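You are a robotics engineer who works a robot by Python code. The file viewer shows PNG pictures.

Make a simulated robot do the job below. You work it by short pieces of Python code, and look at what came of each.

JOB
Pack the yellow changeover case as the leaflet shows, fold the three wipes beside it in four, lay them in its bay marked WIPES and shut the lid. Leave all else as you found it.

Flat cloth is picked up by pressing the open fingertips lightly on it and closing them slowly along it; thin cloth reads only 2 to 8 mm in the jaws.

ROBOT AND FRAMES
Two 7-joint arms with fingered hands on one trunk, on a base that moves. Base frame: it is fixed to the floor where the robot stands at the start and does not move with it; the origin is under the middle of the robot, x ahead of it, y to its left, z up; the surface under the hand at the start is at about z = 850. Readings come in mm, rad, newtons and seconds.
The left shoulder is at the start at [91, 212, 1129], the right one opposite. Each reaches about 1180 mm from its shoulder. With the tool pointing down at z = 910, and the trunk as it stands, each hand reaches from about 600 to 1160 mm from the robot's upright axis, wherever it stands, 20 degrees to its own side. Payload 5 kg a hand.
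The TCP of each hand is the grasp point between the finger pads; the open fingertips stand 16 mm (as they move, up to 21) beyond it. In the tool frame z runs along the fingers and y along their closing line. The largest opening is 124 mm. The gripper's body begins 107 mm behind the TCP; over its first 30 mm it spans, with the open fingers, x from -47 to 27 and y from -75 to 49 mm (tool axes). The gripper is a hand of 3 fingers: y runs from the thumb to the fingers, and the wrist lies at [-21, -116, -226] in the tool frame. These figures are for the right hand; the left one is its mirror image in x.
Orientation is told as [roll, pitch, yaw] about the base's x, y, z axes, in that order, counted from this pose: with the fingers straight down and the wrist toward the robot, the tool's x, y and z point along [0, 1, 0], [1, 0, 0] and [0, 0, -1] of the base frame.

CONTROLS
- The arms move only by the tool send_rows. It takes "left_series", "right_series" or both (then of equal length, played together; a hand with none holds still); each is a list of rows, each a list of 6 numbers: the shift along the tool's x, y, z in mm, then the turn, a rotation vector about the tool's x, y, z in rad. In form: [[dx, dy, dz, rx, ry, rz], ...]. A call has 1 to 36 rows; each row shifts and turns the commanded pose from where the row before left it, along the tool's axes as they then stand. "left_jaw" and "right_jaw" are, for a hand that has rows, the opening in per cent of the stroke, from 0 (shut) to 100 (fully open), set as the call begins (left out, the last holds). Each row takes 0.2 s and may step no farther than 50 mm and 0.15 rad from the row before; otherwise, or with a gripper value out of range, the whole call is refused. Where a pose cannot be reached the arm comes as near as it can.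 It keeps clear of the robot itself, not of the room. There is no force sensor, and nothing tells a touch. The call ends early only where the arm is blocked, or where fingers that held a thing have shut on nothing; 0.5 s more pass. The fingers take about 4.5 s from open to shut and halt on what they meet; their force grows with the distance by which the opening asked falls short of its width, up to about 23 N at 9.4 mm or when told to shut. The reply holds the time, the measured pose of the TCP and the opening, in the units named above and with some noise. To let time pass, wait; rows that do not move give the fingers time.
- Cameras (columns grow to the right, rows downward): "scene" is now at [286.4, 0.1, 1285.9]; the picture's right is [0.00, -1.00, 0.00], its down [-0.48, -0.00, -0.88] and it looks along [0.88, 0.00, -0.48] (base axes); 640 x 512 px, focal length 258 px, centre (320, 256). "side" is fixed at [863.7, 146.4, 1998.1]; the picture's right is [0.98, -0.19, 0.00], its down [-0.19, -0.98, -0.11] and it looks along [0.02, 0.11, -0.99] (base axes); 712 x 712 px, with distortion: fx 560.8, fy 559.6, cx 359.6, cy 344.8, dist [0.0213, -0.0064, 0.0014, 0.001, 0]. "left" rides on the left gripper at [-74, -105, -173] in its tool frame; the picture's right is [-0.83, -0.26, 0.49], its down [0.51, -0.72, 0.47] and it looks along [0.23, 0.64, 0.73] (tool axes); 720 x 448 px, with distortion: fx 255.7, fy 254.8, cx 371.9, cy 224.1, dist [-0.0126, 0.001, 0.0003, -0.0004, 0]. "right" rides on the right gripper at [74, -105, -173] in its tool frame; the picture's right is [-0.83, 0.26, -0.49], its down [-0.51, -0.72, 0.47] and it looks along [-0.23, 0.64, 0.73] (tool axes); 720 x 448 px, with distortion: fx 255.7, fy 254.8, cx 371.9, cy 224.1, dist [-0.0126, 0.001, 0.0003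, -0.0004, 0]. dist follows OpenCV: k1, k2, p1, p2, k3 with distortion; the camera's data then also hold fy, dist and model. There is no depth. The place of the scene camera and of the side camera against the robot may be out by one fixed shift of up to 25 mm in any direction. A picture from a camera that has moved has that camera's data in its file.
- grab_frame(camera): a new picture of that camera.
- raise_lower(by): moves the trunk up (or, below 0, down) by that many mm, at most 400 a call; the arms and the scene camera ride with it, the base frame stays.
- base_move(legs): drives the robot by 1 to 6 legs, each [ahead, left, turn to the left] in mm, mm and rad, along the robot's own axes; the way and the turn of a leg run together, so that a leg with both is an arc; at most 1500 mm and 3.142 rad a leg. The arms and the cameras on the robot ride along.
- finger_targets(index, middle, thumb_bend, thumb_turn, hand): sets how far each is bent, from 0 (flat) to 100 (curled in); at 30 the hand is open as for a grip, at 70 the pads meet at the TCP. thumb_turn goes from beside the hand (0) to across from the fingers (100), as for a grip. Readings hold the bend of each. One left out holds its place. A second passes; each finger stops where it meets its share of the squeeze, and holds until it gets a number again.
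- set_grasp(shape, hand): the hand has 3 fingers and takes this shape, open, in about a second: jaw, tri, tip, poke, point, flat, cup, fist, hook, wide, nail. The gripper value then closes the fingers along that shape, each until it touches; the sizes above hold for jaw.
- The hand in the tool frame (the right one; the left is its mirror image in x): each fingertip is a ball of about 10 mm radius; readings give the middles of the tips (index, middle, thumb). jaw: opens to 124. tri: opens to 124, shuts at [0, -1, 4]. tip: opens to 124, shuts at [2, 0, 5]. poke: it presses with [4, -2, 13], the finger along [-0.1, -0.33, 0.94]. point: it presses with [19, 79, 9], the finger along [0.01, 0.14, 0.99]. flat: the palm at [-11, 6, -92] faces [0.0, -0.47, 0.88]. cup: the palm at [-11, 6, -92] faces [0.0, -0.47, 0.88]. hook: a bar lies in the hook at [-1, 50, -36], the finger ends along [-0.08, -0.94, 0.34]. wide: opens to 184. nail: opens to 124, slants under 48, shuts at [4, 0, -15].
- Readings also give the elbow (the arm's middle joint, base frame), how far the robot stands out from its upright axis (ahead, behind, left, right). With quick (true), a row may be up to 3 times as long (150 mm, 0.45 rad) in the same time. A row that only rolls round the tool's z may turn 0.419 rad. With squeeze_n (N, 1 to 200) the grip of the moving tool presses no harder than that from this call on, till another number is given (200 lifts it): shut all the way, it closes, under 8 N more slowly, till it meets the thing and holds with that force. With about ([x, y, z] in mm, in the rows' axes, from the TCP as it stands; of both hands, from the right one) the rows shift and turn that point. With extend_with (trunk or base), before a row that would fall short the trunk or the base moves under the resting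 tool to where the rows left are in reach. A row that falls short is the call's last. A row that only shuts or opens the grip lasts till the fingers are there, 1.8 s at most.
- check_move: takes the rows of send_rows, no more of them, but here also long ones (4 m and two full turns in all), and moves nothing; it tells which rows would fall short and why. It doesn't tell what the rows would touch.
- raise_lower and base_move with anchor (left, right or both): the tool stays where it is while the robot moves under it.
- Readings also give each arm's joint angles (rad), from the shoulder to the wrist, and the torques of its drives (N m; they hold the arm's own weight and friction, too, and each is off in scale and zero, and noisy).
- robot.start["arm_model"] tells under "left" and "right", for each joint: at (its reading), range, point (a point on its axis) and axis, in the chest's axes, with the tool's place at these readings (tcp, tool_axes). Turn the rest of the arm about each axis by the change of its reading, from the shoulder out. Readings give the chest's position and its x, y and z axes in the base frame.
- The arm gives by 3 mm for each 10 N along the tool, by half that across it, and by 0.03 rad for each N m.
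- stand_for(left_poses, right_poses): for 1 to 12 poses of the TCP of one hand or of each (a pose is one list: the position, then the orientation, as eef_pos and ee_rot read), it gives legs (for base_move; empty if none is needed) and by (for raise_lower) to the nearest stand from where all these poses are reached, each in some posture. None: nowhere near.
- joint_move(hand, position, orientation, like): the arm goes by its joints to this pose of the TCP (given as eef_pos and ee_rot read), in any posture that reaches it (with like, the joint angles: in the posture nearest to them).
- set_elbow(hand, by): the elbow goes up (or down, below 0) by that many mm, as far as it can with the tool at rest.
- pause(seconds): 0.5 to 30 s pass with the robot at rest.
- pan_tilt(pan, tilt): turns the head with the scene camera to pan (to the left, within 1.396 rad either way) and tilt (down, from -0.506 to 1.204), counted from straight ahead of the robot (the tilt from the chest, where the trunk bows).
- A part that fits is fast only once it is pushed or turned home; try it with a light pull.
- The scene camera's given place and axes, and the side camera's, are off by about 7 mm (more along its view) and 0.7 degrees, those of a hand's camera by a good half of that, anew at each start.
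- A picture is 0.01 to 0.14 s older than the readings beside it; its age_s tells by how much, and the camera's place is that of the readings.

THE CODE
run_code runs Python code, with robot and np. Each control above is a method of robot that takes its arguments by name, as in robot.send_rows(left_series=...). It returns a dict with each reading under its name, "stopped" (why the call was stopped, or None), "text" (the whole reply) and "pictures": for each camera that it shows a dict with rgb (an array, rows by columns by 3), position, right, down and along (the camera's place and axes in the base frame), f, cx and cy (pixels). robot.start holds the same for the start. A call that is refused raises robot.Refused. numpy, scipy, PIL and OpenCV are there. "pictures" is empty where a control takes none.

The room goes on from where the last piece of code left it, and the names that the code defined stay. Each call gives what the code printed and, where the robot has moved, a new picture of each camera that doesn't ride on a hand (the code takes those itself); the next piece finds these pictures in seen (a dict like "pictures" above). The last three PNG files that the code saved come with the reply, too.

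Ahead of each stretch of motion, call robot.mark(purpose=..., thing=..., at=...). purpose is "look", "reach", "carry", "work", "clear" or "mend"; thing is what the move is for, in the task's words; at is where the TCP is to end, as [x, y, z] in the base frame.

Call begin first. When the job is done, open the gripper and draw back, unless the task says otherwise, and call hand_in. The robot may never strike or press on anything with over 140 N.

Request:
begin()

```text
The code runs in /workdir/runs/start0.
time_s: 0.0
left_eef_pos: [728.2, 417.7, 1162.8]
left_ee_rot: [-0.004, 0.009, 0.003]
left_opening: 123.9
left_shape: jaw
left_bend: [30.0, 30.0, 30.0, 97.0]
left_fingertips: [[-9.0, 71.6, 4.5], [15.8, 72.1, 5.7], [-0.5, -71.4, 1.3]]
left_joint angles: [1.997, 1.121, -0.759, 1.805, 1.272, -1.698, 0.534]
left_joint torques: [30.07, 6.66, 15.09, -1.04, -0.75, 1.56, -0.21]
left_elbow: [323.1, 632.0, 1117.1]
right_eef_pos: [735.7, -157.1, 1168.2]
right_ee_rot: [0.0, 0.005, -0.007]
right_opening: 123.6
right_shape: jaw
right_bend: [30.0, 30.0, 30.0, 97.0]
right_fingertips: [[8.3, 70.8, 3.8], [-16.9, 71.7, 4.9], [0.6, -72.0, 1.7]]
right_joint angles: [2.307, 0.798, -1.159, 1.902, 1.257, -1.721, 1.018]
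right_joint torques: [34.41, -3.84, 13.04, 1.6, -0.88, 0.31, 0.99]
right_elbow: [443.0, -531.0, 1195.2]
trunk travel left (down, up): [-320.0, 243.0]
robot x, y, heading: [0.3, -1.2, 0.001]
stands out: [830.0, 290.0, 720.0, 620.0]
chest position: [74.4, -0.1, 1140.5]
chest axes: [[0.8289, 0.0, -0.5594], [0.0, 1.0, 0.0], [0.5594, 0.0, 0.8289]]
head pan, tilt: [0.002, 0.503]
at 0 s; pictures: scene, side
```

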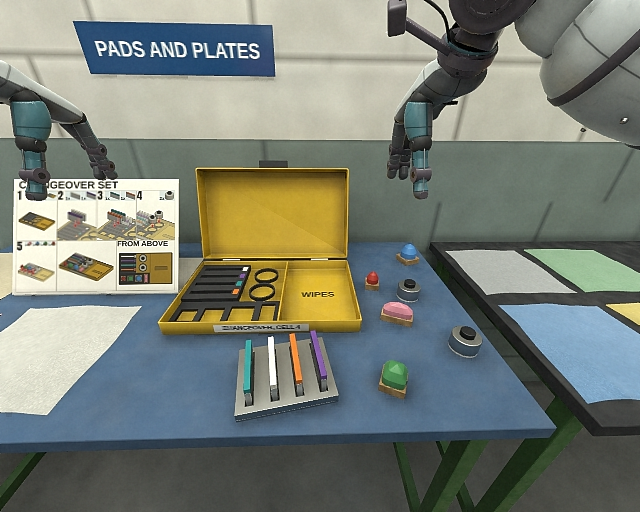

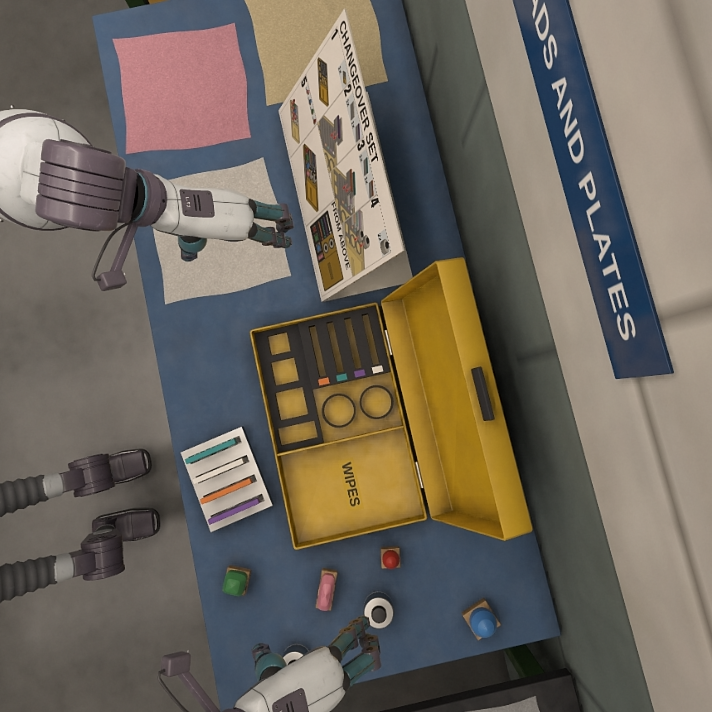

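```python
from PIL import Image
import cv2, json
print(robot.start.keys())
P=robot.start['pictures']
for k,v in P.items():
    print(k,{a:b for a,b in v.items() if a!='rgb'})
def save(pic,name,box=None,s=1):
    im=Image.fromarray(pic['rgb'] if isinstance(pic,dict) else pic)
    if box: im=im.crop(box)
    if s!=1: im=im.resize((int(im.width*s),int(im.height*s)),Image.LANCZOS)
    im.save(name)
L=robot.grab_frame(camera='left'); R=robot.grab_frame(camera='right')
print(L.keys())
save(P['scene'],'a.png',(0,170,200,305),6)
save(L['pictures']['left'],'b.png',None,2)
save(R['pictures']['right'],'c.png',None,2)
print(robot.start['arm_model'])
```

```text
dict_keys(['stopped', 'text', 'time_s', 'left_eef_pos', 'left_ee_rot', 'left_opening', 'left_shape', 'left_bend', 'left_fingertips', 'left_joint angles', 'left_joint torques', 'left_elbow', 'right_eef_pos', 'right_ee_rot', 'right_opening', 'right_shape', 'right_bend', 'right_fingertips', 'right_joint angles', 'right_joint torques', 'right_elbow', 'trunk travel left (down, up)', 'robot x, y, heading', 'stands out', 'chest position', 'chest axes', 'head pan, tilt', 'pictures', 'arm_model'])
scene {'position': array([2.8640e+02, 1.0000e-01, 1.2859e+03]), 'right': array([ 0.0013, -1.    ,  0.    ]), 'down': array([-4.810e-01, -6.000e-04, -8.767e-01]), 'along': array([ 0.8767,  0.0011, -0.481 ]), 'f': 258.4, 'cx': 320.0, 'cy': 256.0, 'age_s': 0.046}
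right {'position': array([ 632.7,  -82.3, 1342.1]), 'right': array([ 0.2583, -0.833 ,  0.4893]), 'down': array([-0.7269, -0.5012, -0.4695]), 'along': array([ 0.6364, -0.2343, -0.7349]), 'f': 255.7, 'cx': 371.9, 'cy': 224.1, 'fy': 254.8, 'dist': array([-0.0126,  0.001 ,  0.0003, -0.0004,  0.    ]), 'model': 'radial', 'age_s': 0.043}
left {'position': array([ 626.2,  344.3, 1337.1]), 'right': array([-0.2627, -0.8318, -0.4891]), 'down': array([-0.7274,  0.5037, -0.4659]), 'along': array([ 0.6338,  0.2334, -0.7374]), 'f': 255.7, 'cx': 371.9, 'cy': 224.1, 'fy': 254.8, 'dist': array([-0.0126,  0.001 ,  0.0003, -0.0004,  0.    ]), 'model': 'radial', 'age_s': 0.016}
side {'position': array([ 863.7,  146.4, 1998.1]), 'right': array([ 0.982, -0.189,  0.   ]), 'down': array([-0.1879, -0.9762, -0.1081]), 'along': array([ 0.0204,  0.1062, -0.9941]), 'f': 560.8, 'cx': 359.6, 'cy': 344.8, 'fy': 559.6, 'dist': array([ 0.0213, -0.0064,  0.0014,  0.001 ,  0.    ]), 'model': 'radial', 'age_s': 0.048}
dict_keys(['stopped', 'text', 'taken', 'pictures'])
{'left': {'at': [1.99648, 1.11998, -0.75887, 1.80432, 1.27287, -1.69821, 0.53337], 'range': [[-1.15192, 2.96706], [-0.40143, 2.56563], [-2.56563, 2.56563], [0.03491, 2.51327], [-2.86234, 2.86234], [-2.00713, 2.00713], [-3.00197, 3.00197]], 'point': [[20.0, 127.9, 0.0], [20.0, 211.7, 0.0], [76.9, 340.9, 25.8], [219.3, 631.6, 119.0], [258.7, 589.9, 253.0], [308.4, 439.7, 508.3], [360.2, 439.6, 490.0]], 'axis': [[0.0, -1.0, 0.0], [-0.413, 0.0, 0.9107], [-0.3968, -0.9001, -0.18], [0.879, -0.3162, -0.3569], [-0.1653, 0.5, -0.8501], [-0.1695, -0.8635, -0.475], [-0.9427, 0.0015, 0.3336]], 'slides': [False, False, False, False, False, False, False], 'tcp': [529.4, 417.8, 384.3], 'tool_axes': [[-0.0002, 1.0, -0.005], [0.8338, 0.0029, 0.5521], [0.5521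, -0.0041, -0.8338]]}, 'right': {'at': [2.30802, 0.79727, -1.15838, 1.90293, 1.25751, -1.72159, 1.01683], 'range': [[-1.15192, 2.96706], [-0.40143, 2.56563], [-2.56563, 2.56563], [0.03491, 2.51327], [-2.86234, 2.86234], [-2.00713, 2.00713], [-3.00197, 3.00197]], 'point': [[20.0, -128.0, 0.0], [20.0, -211.7, 0.0], [94.2, -314.4, 67.4], [275.2, -531.0, 251.2], [300.2, -429.3, 352.6], [310.9, -177.6, 515.9], [362.8, -177.9, 497.8]], 'axis': [[0.0, -1.0, 0.0], [0.6723, 0.0, -0.7403], [0.5172, -0.7155, 0.4697], [-0.8282, -0.28, 0.4854], [0.0353, 0.8384, 0.5439], [0.2768, -0.5312, 0.8008], [0.9441, -0.005, -0.3297]], 'slides': [False, False, False, False, False, False, False], 'tcp': [532.6, -157.2, 392.9], 'tool_axes': [[0.0067, 1.0, 0.004], [0.8314, -0.0078, 0.5556], [0.5556, -0.0004, -0.8315]]}}
at 0 s; pictures: a.png, b.png, c.png
```

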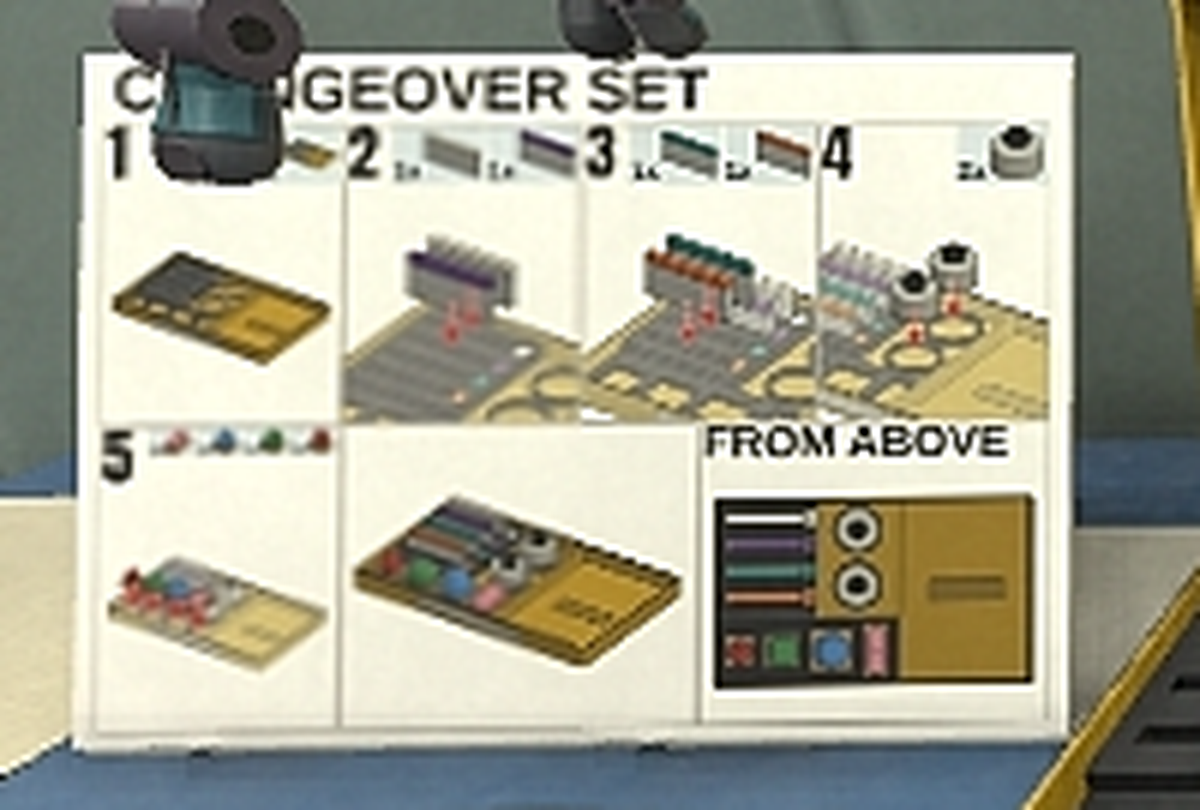

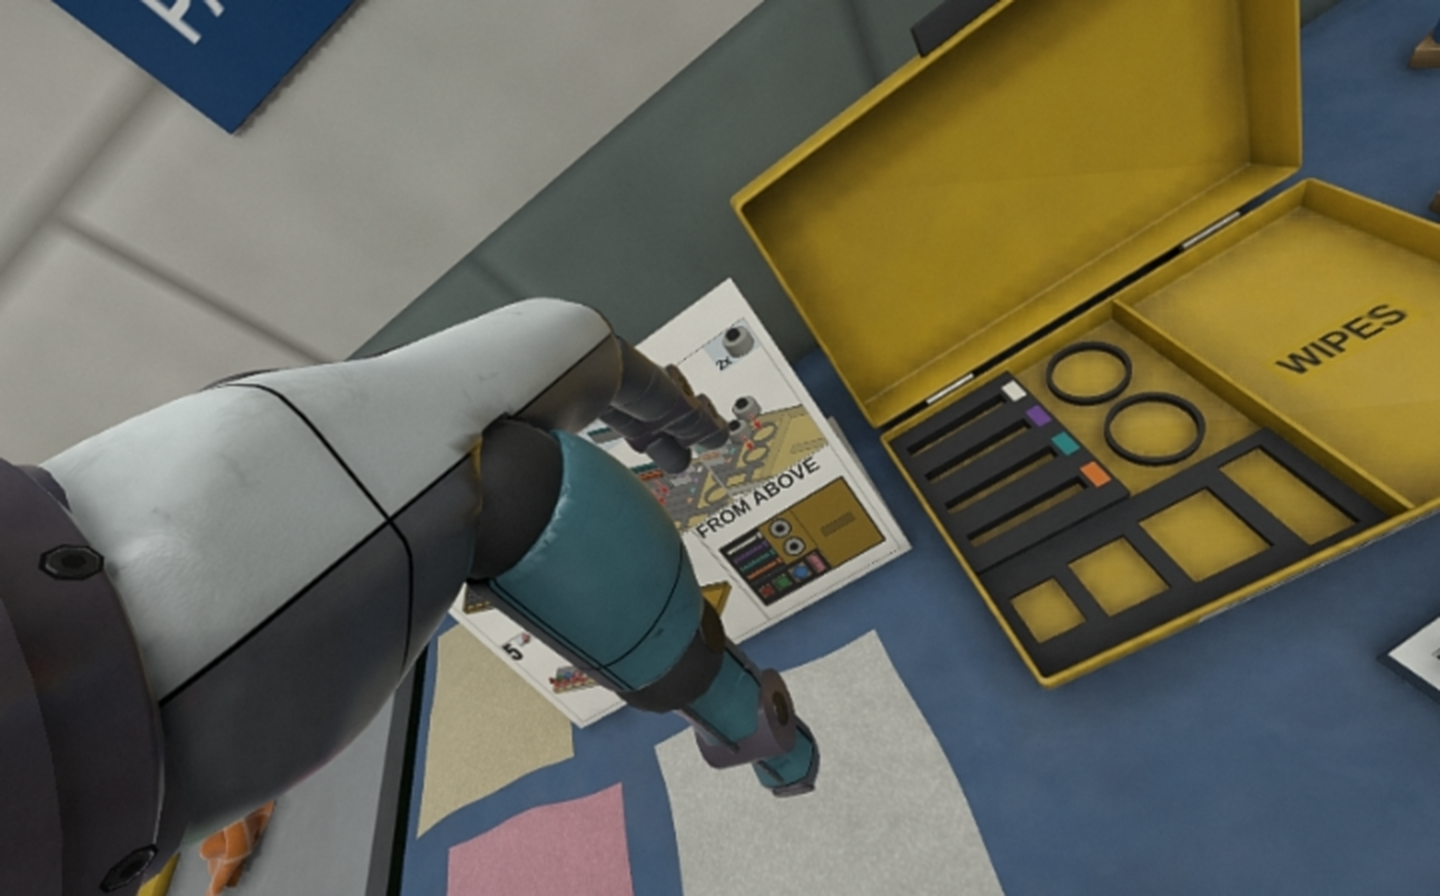

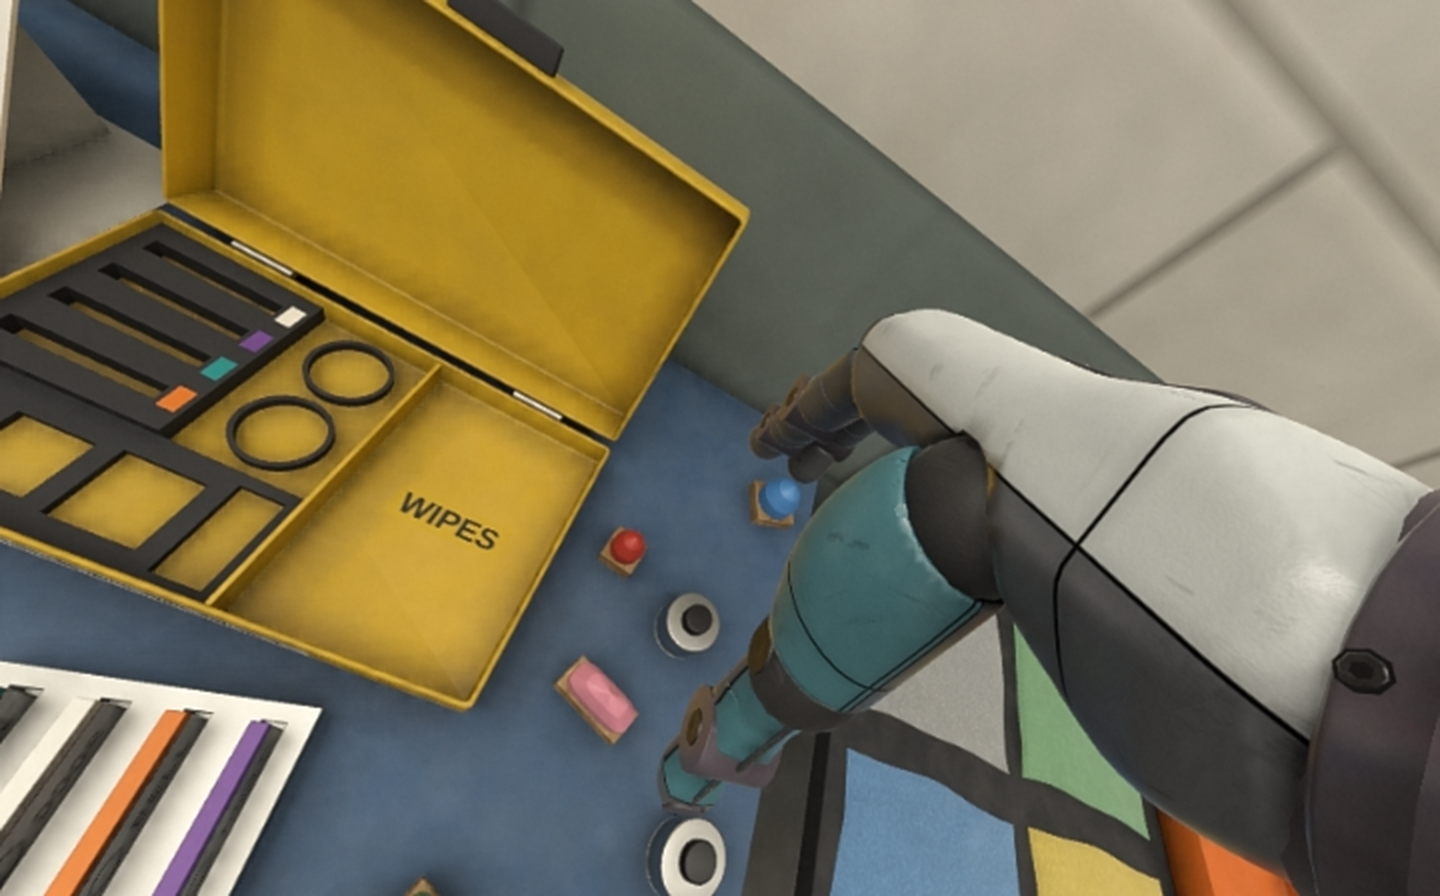

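```python
S0=P['side']; C0=P['scene']; L0=L['pictures']['left']; R0=R['pictures']['right']
save(S0,'a.png',(170,280,450,560),5)
save(S0,'b.png',(200,520,560,712),4)
save(C0,'c.png',(150,150,500,430),4)
```

```text
at 0 s; pictures: a.png, b.png, c.png
```

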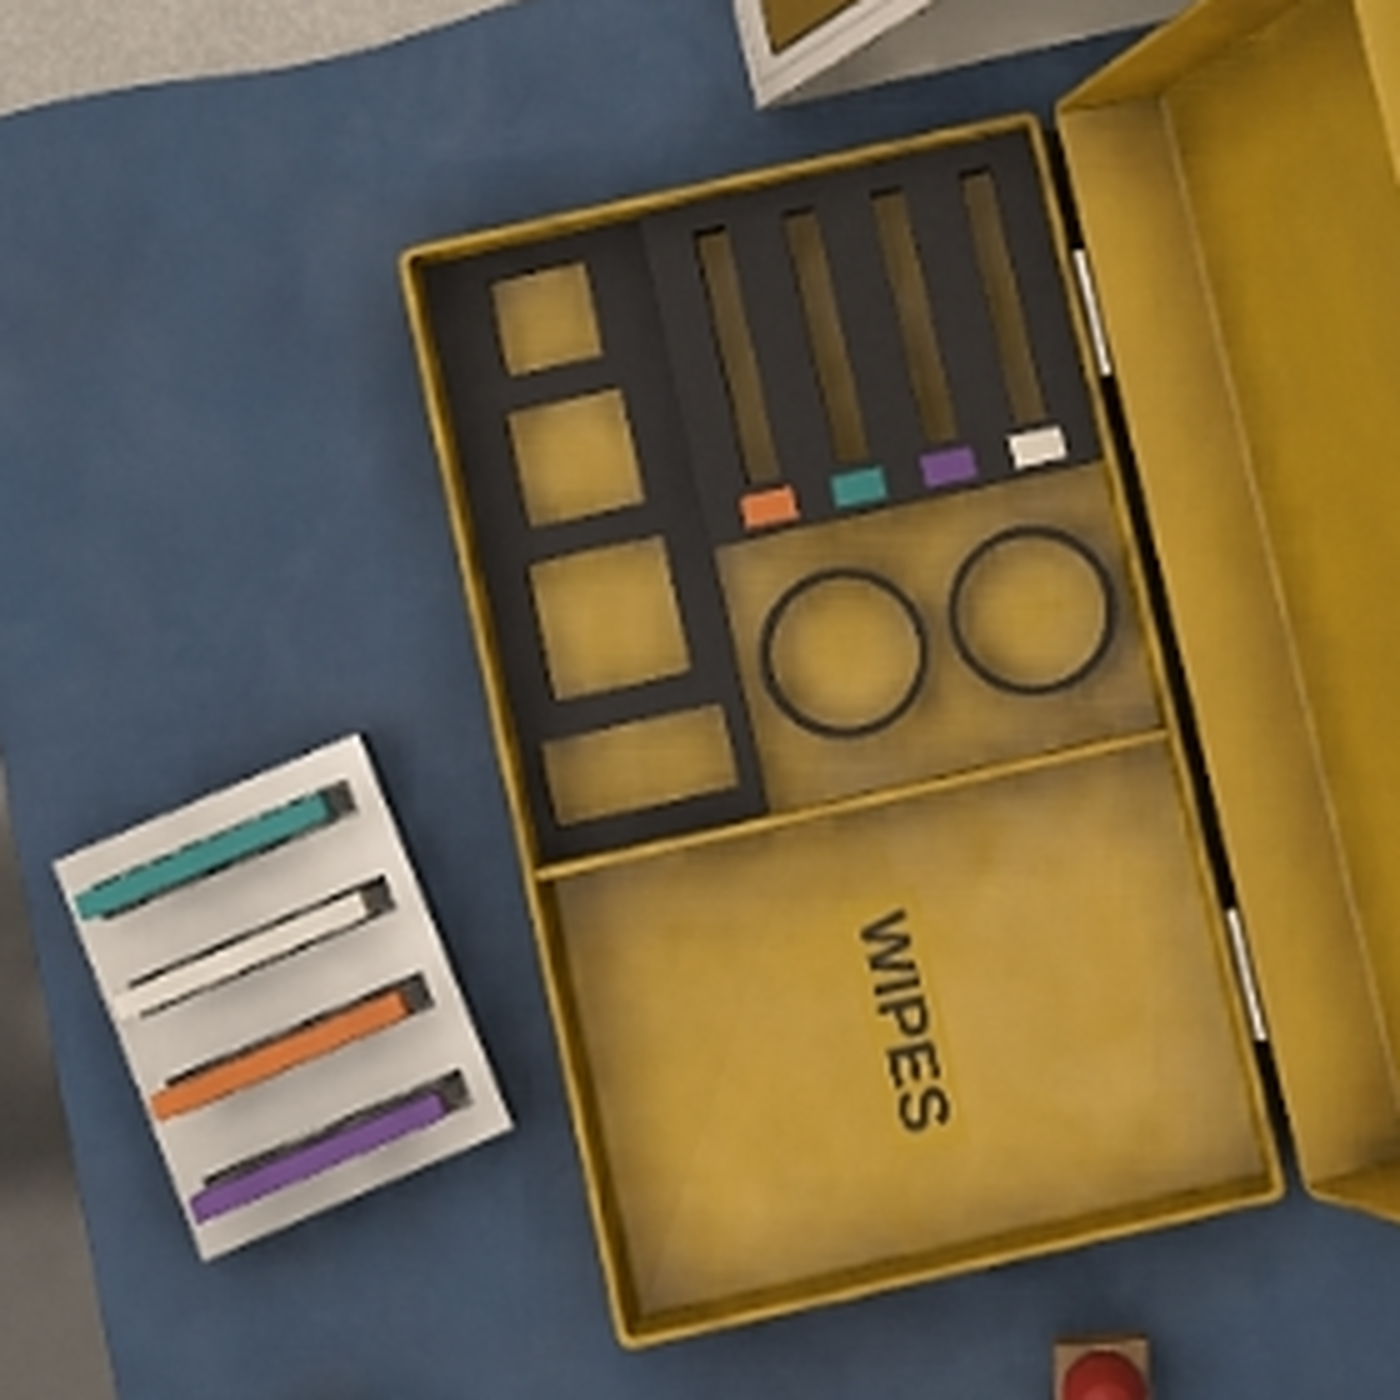

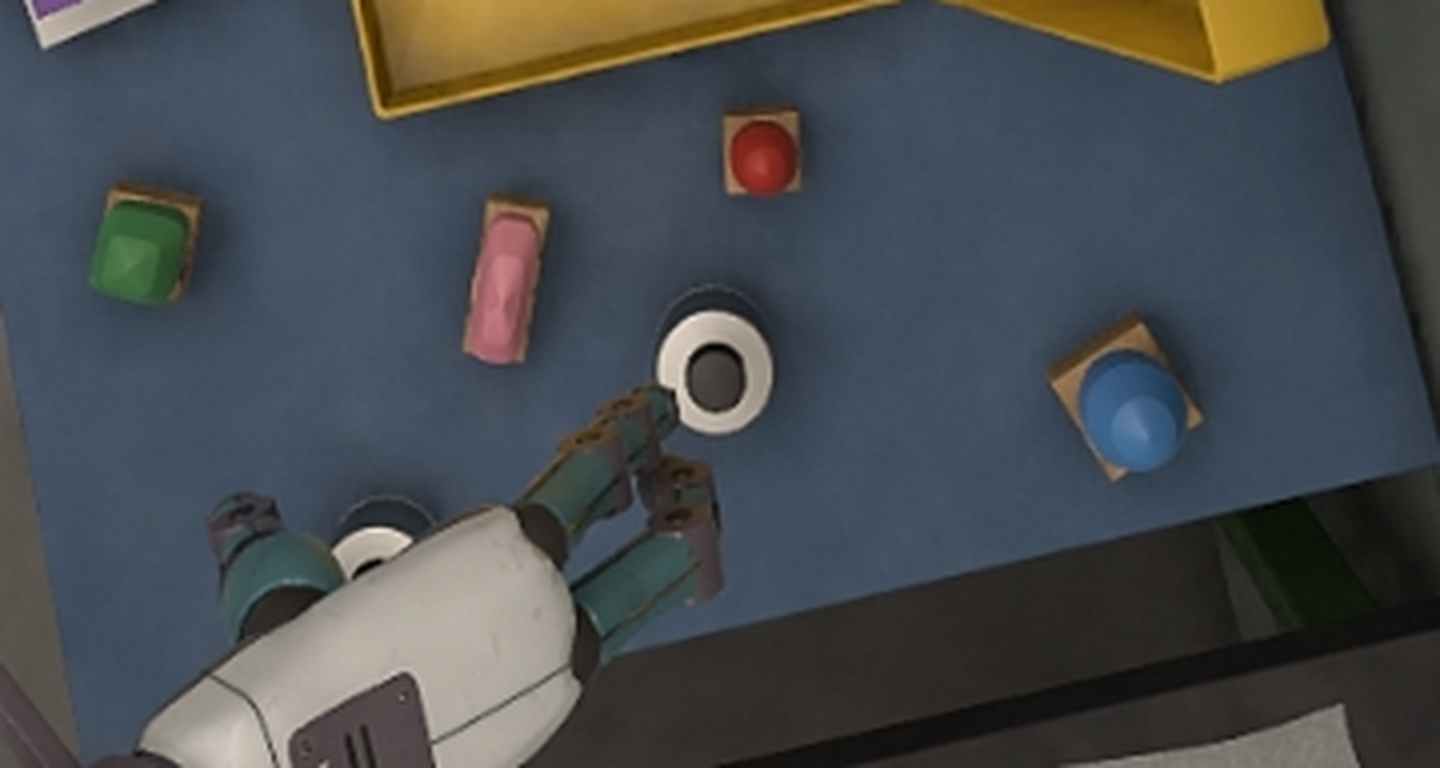

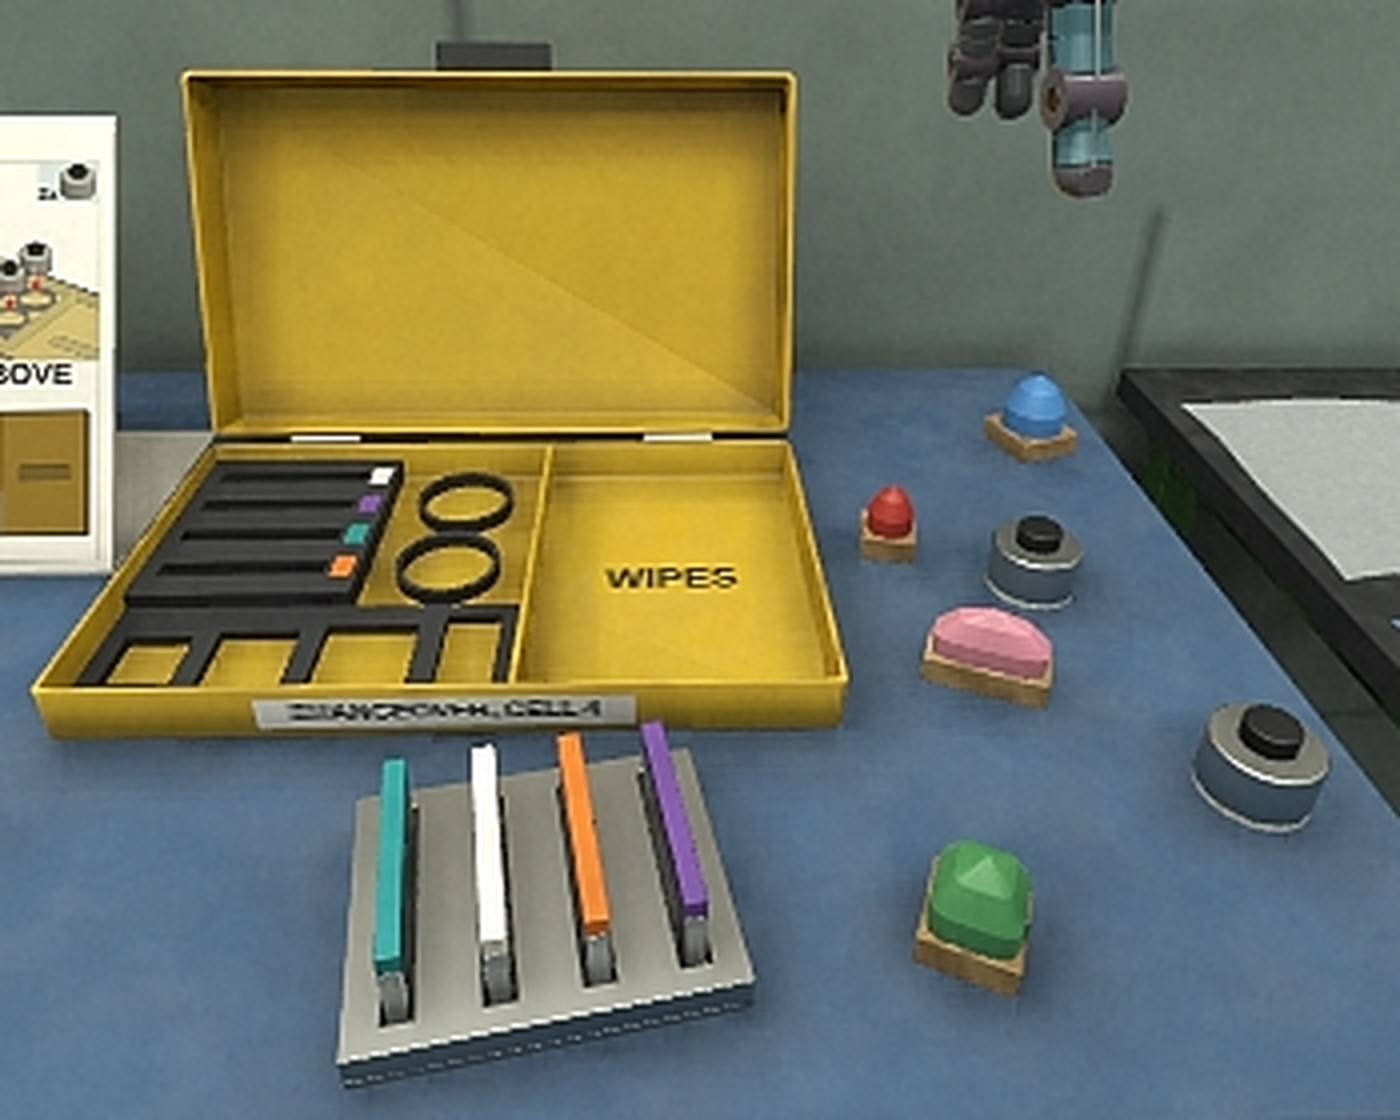

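```python
from scipy.spatial.transform import Rotation as Rot
from scipy.optimize import least_squares
np.set_printoptions(precision=1,suppress=True,linewidth=160)
def grab(cam,n=1):
    ps=[robot.grab_frame(camera=cam)['pictures'][cam] for i in range(n)]
    p=dict(ps[-1])
    p['rgb']=np.mean([q['rgb'].astype(float) for q in ps],0).round().astype(np.uint8)
    for k in ['position','right','down','along']:
        p[k]=np.mean([np.array(q[k],float) for q in ps],0)
    p['cam']=cam
    return p
S0=grab('side',6);C0=grab('scene',6);L0=grab('left',6);R0=grab('right',6)
from PIL import ImageDraw
def zoom(pic,box,s,name=None,step=10,pts=None,gain=1.0,lines=None):
    a=pic['rgb'] if isinstance(pic,dict) else pic
    if gain!=1.0: a=(255*(a/255.)**(1/gain)).astype(np.uint8)
    im=Image.fromarray(a).crop(box); im=im.resize((int(im.width*s),int(im.height*s)),Image.BICUBIC)
    d=ImageDraw.Draw(im)
    if step:
        for u in range((box[0]//step+1)*step,box[2],step):
            d.line([((u-box[0])*s,0),((u-box[0])*s,6)],fill=(255,255,255)); d.text(((u-box[0])*s-8,7),str(u),fill=(255,255,255))
        for v in range((box[1]//step+1)*step,box[3],step):
            d.line([(0,(v-box[1])*s),(6,(v-box[1])*s)],fill=(255,255,255)); d.text((8,(v-box[1])*s-5),str(v),fill=(255,255,255))
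    if pts is not None:
        for u,v in pts:
            x,y=(u-box[0])*s,(v-box[1])*s
            d.line([(x-5,y),(x+5,y)],fill=(255,0,255)); d.line([(x,y-5),(x,y+5)],fill=(255,0,255))
    if lines is not None:
        for ln in lines:
            d.line([((u-box[0])*s,(v-box[1])*s) for u,v in ln],fill=(0,255,0))
    if name: im.save(name)
    return im
zoom(R0,(0,80,320,448),4,'a.png',20,gain=1.4)
zoom(L0,(420,80,720,360),5,'b.png',20,gain=1.4)
zoom(C0,(150,240,370,430),6,'c.png',20,gain=1.2)
print(robot.pause.__doc__)
```

```text
None
at 0 s; pictures: a.png, b.png, c.png
```

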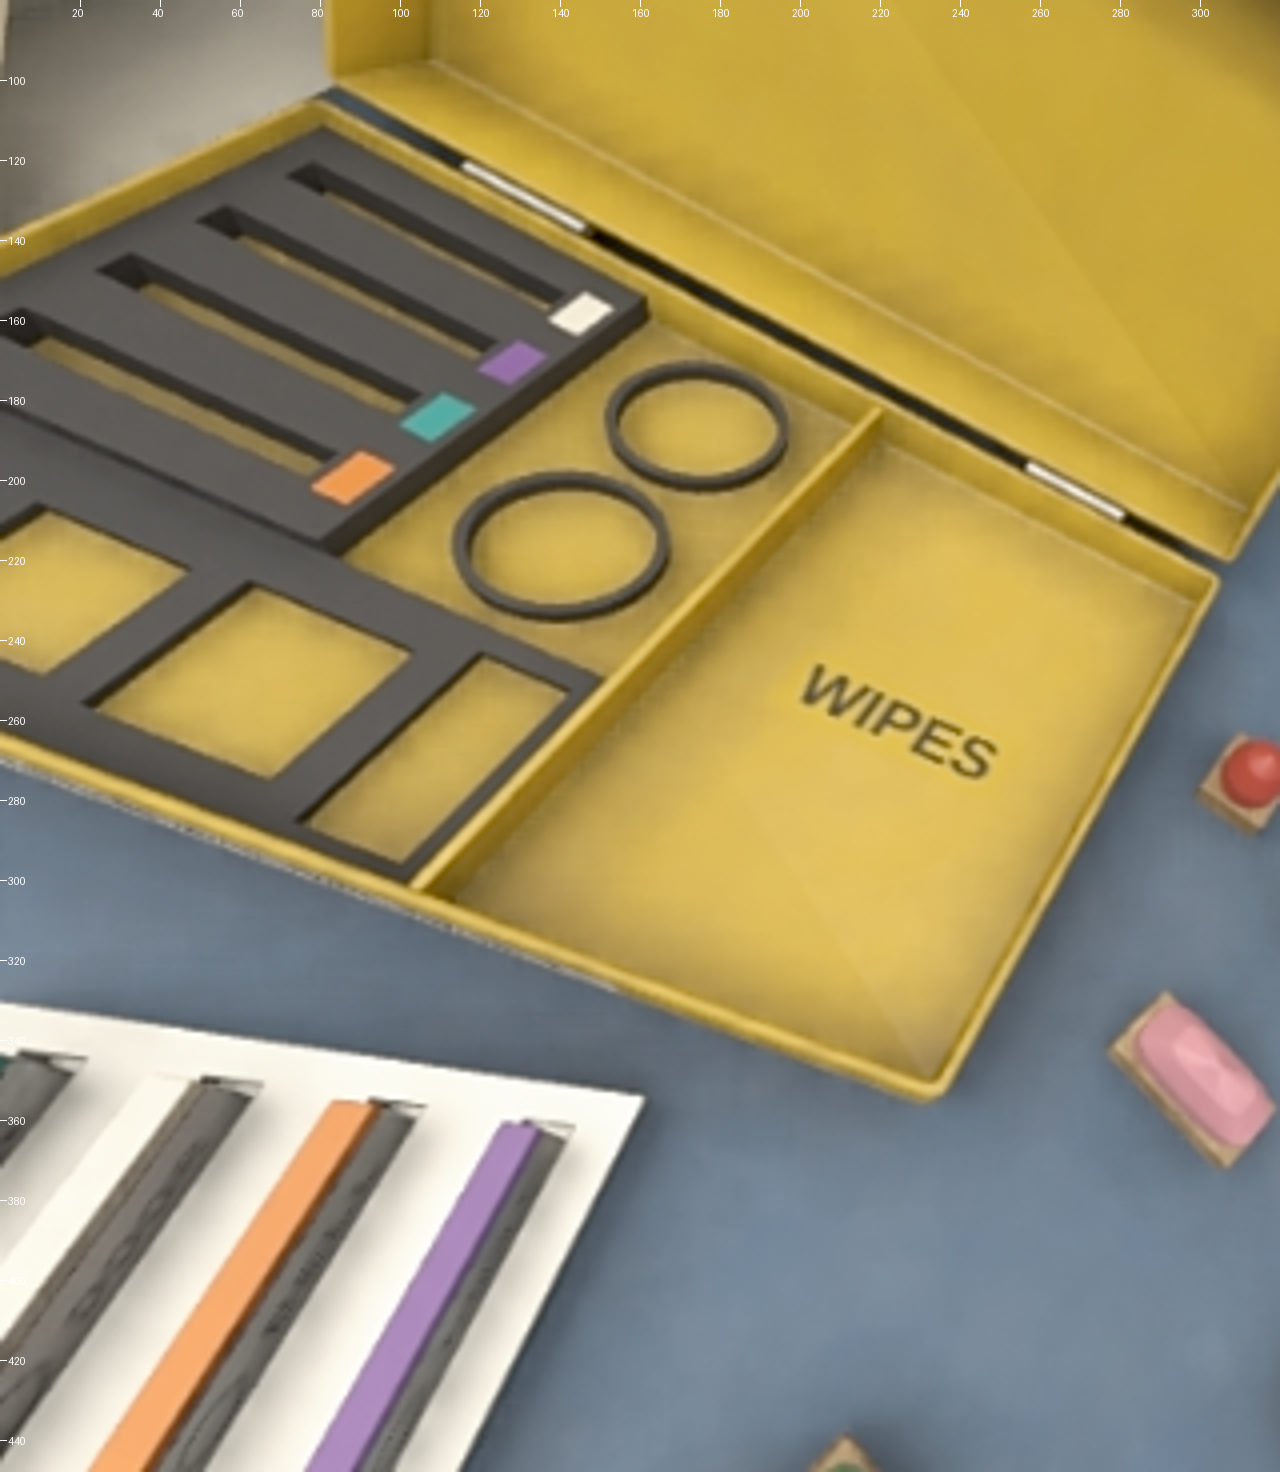

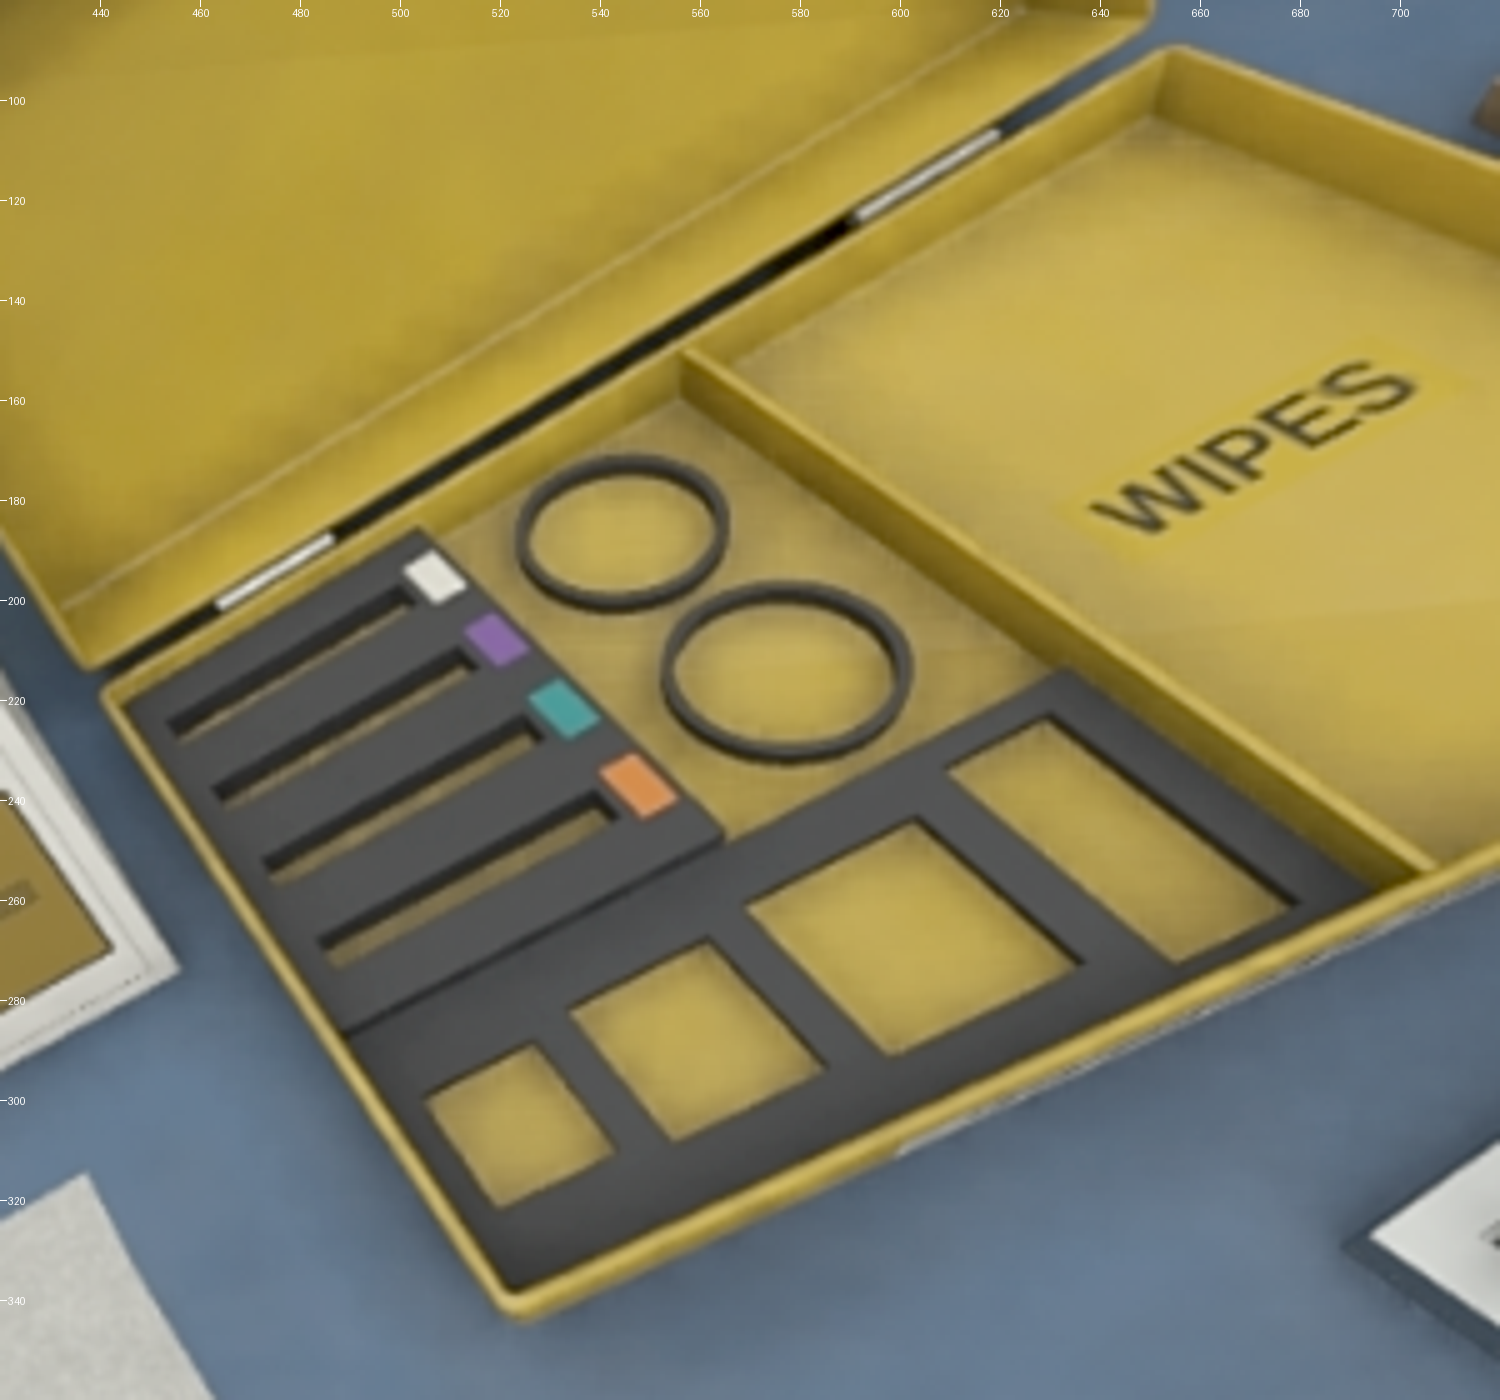

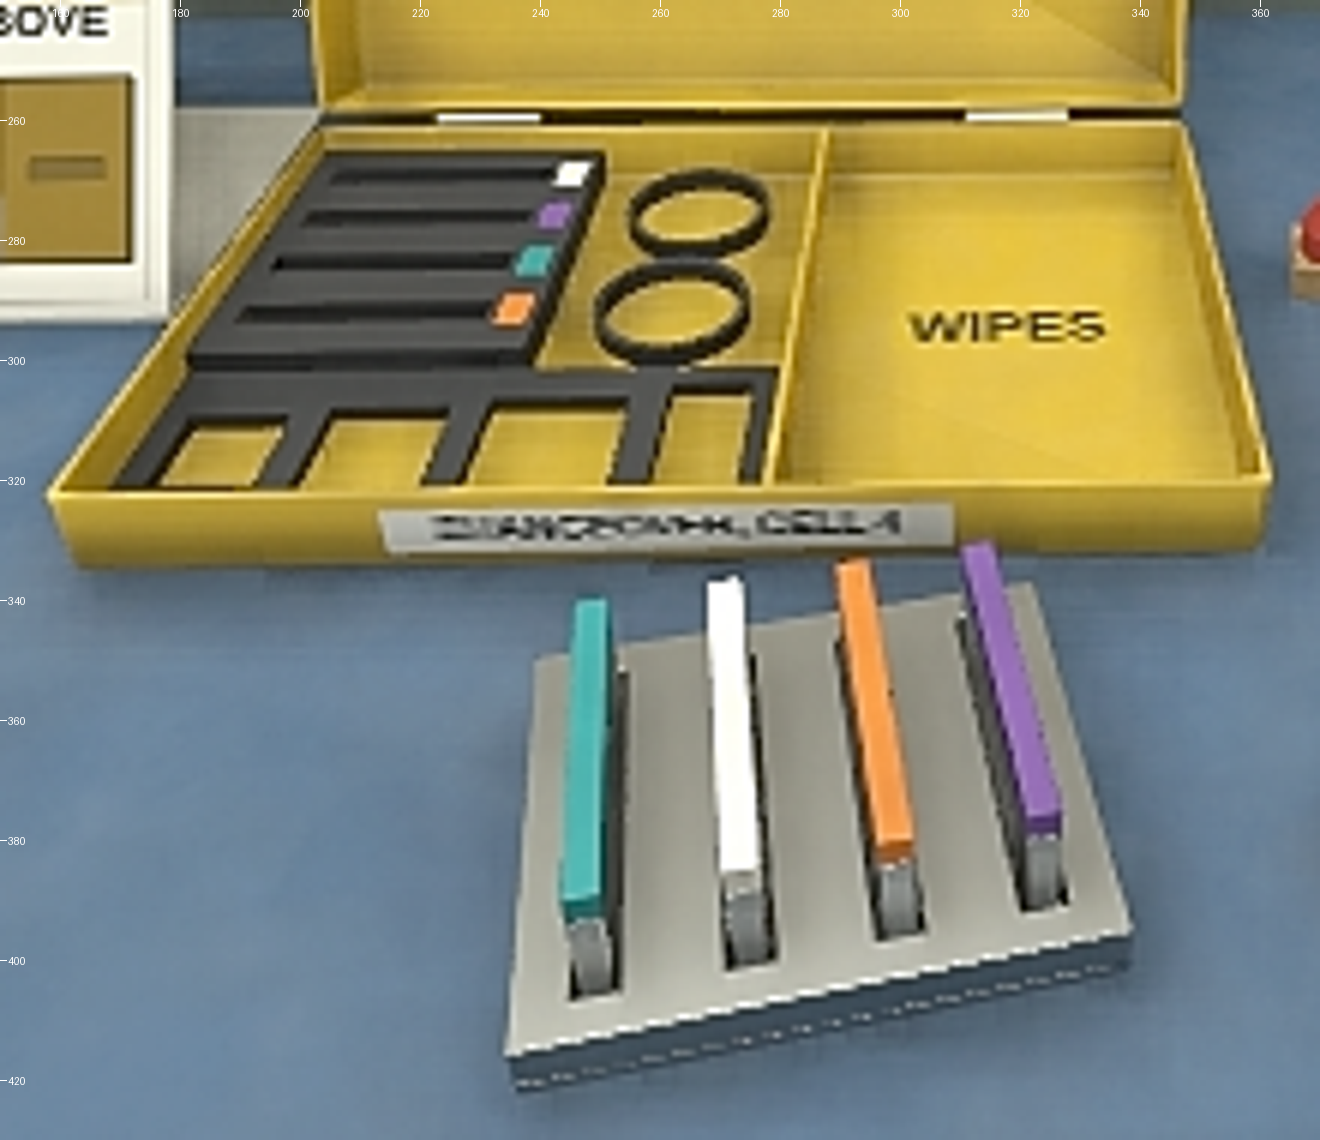

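```python
CORR={c:np.zeros(6) for c in ['side','scene','left','right']}  # shift (cam axes), rotvec (cam axes)
def camRt(p,corr=None):
    c=CORR[p['cam']] if corr is None else corr
    R=np.array([p['right'],p['down'],p['along']],float).T
    U,_,Vt=np.linalg.svd(R); R=U@Vt
    return R@Rot.from_rotvec(c[3:]).as_matrix(), np.array(p['position'],float)+R@c[:3]
def proj(p,X,corr=None):
    R,t=camRt(p,corr); Xc=(np.atleast_2d(X)-t)@R
    x=Xc[:,0]/Xc[:,2]; y=Xc[:,1]/Xc[:,2]
    if 'dist' in p:
        k1,k2,p1,p2,k3=p['dist']; r2=x*x+y*y; g=1+k1*r2+k2*r2*r2+k3*r2**3
        x,y=x*g+2*p1*x*y+p2*(r2+2*x*x), y*g+p1*(r2+2*y*y)+2*p2*x*y
    uv=np.stack([p['f']*x+p['cx'],p.get('fy',p['f'])*y+p['cy']],1)
    return uv if np.ndim(X)==2 else uv[0]
def ray(p,uv,corr=None):
    K=np.array([[p['f'],0,p['cx']],[0,p.get('fy',p['f']),p['cy']],[0,0,1.]])
    n=cv2.undistortPoints(np.array(uv,float).reshape(-1,1,2),K,np.array(p.get('dist',np.zeros(5)),float)).reshape(-1,2)
    R,t=camRt(p,corr); d=np.c_[n,np.ones(len(n))]@R.T
    return t,d/np.linalg.norm(d,axis=1)[:,None]
def onz(p,uv,z):
    t,d=ray(p,uv); X=t+d*((z-t[2])/d[:,2])[:,None]
    return X if np.ndim(uv)==2 else X[0]
def tri(obs):
    A=np.zeros((3,3));b=np.zeros(3)
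    for p,uv in obs:
        t,d=ray(p,uv);d=d[0];M=np.eye(3)-np.outer(d,d);A+=M;b+=M@t
    X=np.linalg.solve(A,b)
    X=least_squares(lambda X:np.concatenate([proj(p,X)-uv for p,uv in obs]),X).x
    return X
def Z(o,s): return lambda u,v:np.array([o[0]+u/s,o[1]+v/s])
s=Z((170,280),5); s2=Z((200,520),4); r=Z((0,80),4); r2=Z((0,0),2); l=Z((420,80),5); l2=Z((0,0),2); c=Z((150,240),6); c2=Z((150,150),4); c3=Z((0,170),6)
OBS={
'tw':{'side':s(1037,447),'right':r(581,314),'left':l(435,577),'scene':c(572,174)},
'tp':{'side':s(948,467),'right':r(512,363),'left':l(496,640),'scene':c(554,216)},
'tt':{'side':s(859,486),'right':r(438,417),'left':l(564,709),'scene':c(534,261)},
'to':{'side':s(769,507),'right':r(353,478),'left':l(639,786),'scene':c(513,309)},
'FL':{'side':s(406,259),'left':l(512,1306),'scene':c(53,494)},
'FR':{'side':s(626,1341),'right':r(937,1088),'scene':c(1267,481)},
'BL':{'side':s(1031,120),'right':r(316,101),'left':l(106,695),'scene':c(321,127)},
'BR':{'side':s(1279,1191),'right':r(1215,580),'left':l(1174,48),'scene':c(1183,123)},
'h1a':{'side':s(1079,250),'right':r(463,165),'left':l(218,606),'scene':c(437,118)},
'h1b':{'side':s(1106,374),'right':r(584,228),'left':l(332,538),'scene':c(541,118)},
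'h2a':{'side':s(1232,910),'right':r(1027,466),'left':l(857,218),'scene':c(967,116)},
'h2b':{'side':s(1261,1039),'right':r(1123,516),'left':l(999,132),'scene':c(1067,115)},
'bBL':{'side':s(664,536),'right':r(250,579),'left':l(743,905),'scene':c(489,399)},
'bBR':{'side':s(692,670),'right':r(413,651),'left':l(917,814),'scene':c(629,397)},
'bFR':{'side':s(556,701),'right':r(272,779),'left':l(1087,963)},
'bFL':{'side':s(528,566),'right':r(79,702),'left':l(891,1057)},
'pBL':{'side':s(723,703),'right':r(481,652),'left':l(945,769),'scene':c(671,386)},
'pBR':{'side':s(740,785),'right':r(572,689),'left':l(1049,711)},
'pFR':{'side':s(558,825),'right':r(402,864),'left':l(1302,903)},
'pFL':{'side':s(541,742),'right':r(294,820),'left':l(1178,965)},
'gBR':{'side':s(645,503),'right':r(191,570),'left':l(708,935)},
'gBL':{'side':s(621,388),'right':r(42,502),'left':l(567,1009)},
'gFR':{'side':s(531,528),'right':r(43,676),'left':l(830,1067)},
'gFL':{'side':s(508,413),'left':l(675,1142)},
'rBL':{'side':s(586,262),'left':l(424,1100)},
'rBR':{'side':s(604,356),'left':l(535,1039)},
'rFR':{'side':s(509,377),'left':l(619,1151)},
'rFL':{'side':s(491,283),'left':l(499,1209)},
'kBL':{'side':s(359,733),'left':l(1368,1236),'scene':c(535,660)},
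'kBR':{'side':s(514,1128),'right':r(645,1098),'scene':c(1031,583)},
'kFL':{'side':s(52,863),'scene':c(505,1053)},
'kFR':{'side':s(205,1261),'scene':c(1133,930)},
'lidTR':{'side':s2(1220,79),'right':r2(748,213),'scene':c2(795,74)},
'lidTL':{'left':l2(733,203),'scene':c2(184,74)},
'lfTR':{'left':l2(729,278),'scene':c3(1075,54),'side':np.array([406.5,251.5])},
'lfBR':{'left':l(181,969),'scene':c(169,316),'side':s(758,103)},
'redtop':{'side':s2(766,162),'right':r2(633,541),'scene':c2(895,486)},
'bluetop':{'side':s2(1136,428),'right':r2(791,490),'scene':c2(1041,374)},
'cup1':{'side':s2(716,381),'right':r2(699,618),'scene':c2(1041,529)},
'cup2':{'right':r2(704,861),'scene':c2(1273,725)},
}
PIC={'side':S0,'scene':C0,'left':L0,'right':R0}
names=list(OBS); cams=list(CORR)
X0=np.array([tri([(PIC[k],uv) for k,uv in OBS[n].items()]) for n in names])
def res(v):
    cs={k:v[6*i:6*i+6] for i,k in enumerate(cams)}; X=v[24:].reshape(-1,3); out=[]
    for k in cams:
        idx=[i for i,n in enumerate(names) if k in OBS[n]]
        out.append(((proj(PIC[k],X[idx],cs[k])-np.array([OBS[names[i]][k] for i in idx]))/0.4).ravel())
        out.append(cs[k][:3]/(12 if k in('side','scene') else 3.5)); out.append(cs[k][3:]/(0.009 if k in('side','scene') else 0.006))
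    zz=lambda ns:np.array([X[names.index(n),2] for n in ns])
    for grp in (['FL','FR','BL','BR'],['tw','tp','tt','to'],[n for n in names if n[0] in 'bpgr' and n[1] in 'BF'],['kBL','kBR','kFL','kFR'],['h1a','h1b','h2a','h2b']):
        z=zz(grp); out.append((z-z.mean())/0.3)
    return np.concatenate(out)
sol=least_squares(res,np.r_[np.zeros(24),X0.ravel()],loss='soft_l1',x_scale='jac')
for i,k in enumerate(cams):
    CORR[k]=sol.x[6*i:6*i+6]; print(k,CORR[k][:3],np.degrees(CORR[k][3:]).round(2), 'base shift',camRt(PIC[k])[1]-PIC[k]['position'])
W={n:x for n,x in zip(names,sol.x[24:].reshape(-1,3))}
for n in names: print(n,W[n],[round(float(np.linalg.norm(proj(PIC[k],W[n])-uv)),1) for k,uv in OBS[n].items()])
```

```text
side [-7.9 -4.1  6.1] [-0.2  0.3  0. ] base shift [-6.9  6.1 -5.6]
scene [ 3.5 21.9 -8.2] [-0.2  0.2 -0.5] base shift [-17.7  -3.5 -15.2]
left [ 0.2  0.5 -1.4] [0.1 0.  0.1] base shift [-1.3 -0.3  0.7]
right [ 0.8 -2.6  1.6] [0.8 0.1 0.1] base shift [3.2 0.3 0.4]
tw [910.8 212.4 870.1] [0.2, 0.1, 0.1, 0.0]
tp [874.2 211.5 870.1] [0.1, 0.0, 0.2, 0.1]
tt [837.9 210.4 870.1] [0.2, 0.2, 0.1, 0.2]
to [801.2 209.3 870.1] [0.2, 0.1, 0.1, 0.2]
FL [677.5 334.2 880.8] [0.2, 0.1, 0.2]
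FR [689.9 -94.1 880.8] [0.3, 0.6, 0.4]
BL [933.7 341.7 880.8] [0.3, 0.3, 0.7, 0.3]
BR [945.8 -86.7 880.8] [0.3, 0.2, 0.3, 0.4]
h1a [941.2 286.1 883.2] [0.2, 0.2, 0.2, 0.0]
h1b [942.6 234.9 883.2] [0.2, 0.3, 0.2, 0.2]
h2a [949.1  21.5 883.1] [0.5, 0.3, 0.2, 0.2]
h2b [950.4 -29.9 883.2] [0.2, 0.1, 0.2, 0.2]
bBL [756.4 207.1 858.9] [0.3, 0.1, 0.2, 0.4]
bBR [757.8 151.8 859. ] [0.2, 0.3, 0.4, 0.2]
bFR [702.4 149.5 858.9] [0.2, 0.2, 0.1]
bFL [700.6 205.7 859.1] [0.3, 0.5, 0.2]
pBL [767.1 136.  858.9] [0.4, 0.2, 0.2, 0.5]
pBR [768.8 103.1 859. ] [0.1, 0.1, 0.1]
pFR [694.5 100.7 858.9] [0.4, 0.4, 0.2]
pFL [693.3 134.1 859. ] [0.5, 0.4, 0.5]
gBR [751.5 221.5 859. ] [0.2, 0.4, 0.6]
gBL [750.8 268.6 858.9] [0.3, 0.3, 0.4]
gFR [704.2 220.  858.9] [0.2, 0.4, 0.3]
gFL [703.  267.5 858.9] [0.2, 0.1]
rBL [744.  322.5 858.9] [0.7, 0.4]
rBR [746.  282.9 859. ] [0.1, 0.1]
rFR [706.6 282.1 858.9] [0.2, 0.1]
rFL [705.5 321.4 858.9] [0.3, 0.2]
kBL [623.8 152.8 862.4] [0.2, 0.2, 0.4]
kBR [657.9 -10.5 862.4] [0.1, 0.1, 0.2]
kFL [497.1 125.3 862.5] [0.4, 0.2]
kFR [531.5 -37.3 862.5] [0.3, 0.3]
lidTR [1033.2  -83.4 1139.4] [0.1, 0.4, 2.3]
lidTL [1028.6  346.5 1133.4] [0.3, 1.2]
lfTR [ 981.9  378.6 1110. ] [0.4, 0.4, 0.4]
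lfBR [825.6 373.2 847.5] [0.6, 0.2, 1.3]
redtop [ 864.9 -150.1  888.9] [0.6, 1.0, 1.9]
bluetop [1008.9 -292.5  904.7] [0.3, 0.6, 1.4]
cup1 [ 823.4 -240.2  888.8] [0.6, 0.4, 0.2]
cup2 [ 652.  -306.3  888.4] [0.3, 0.6]
at 0 s; pictures: none, as the robot has not moved
```

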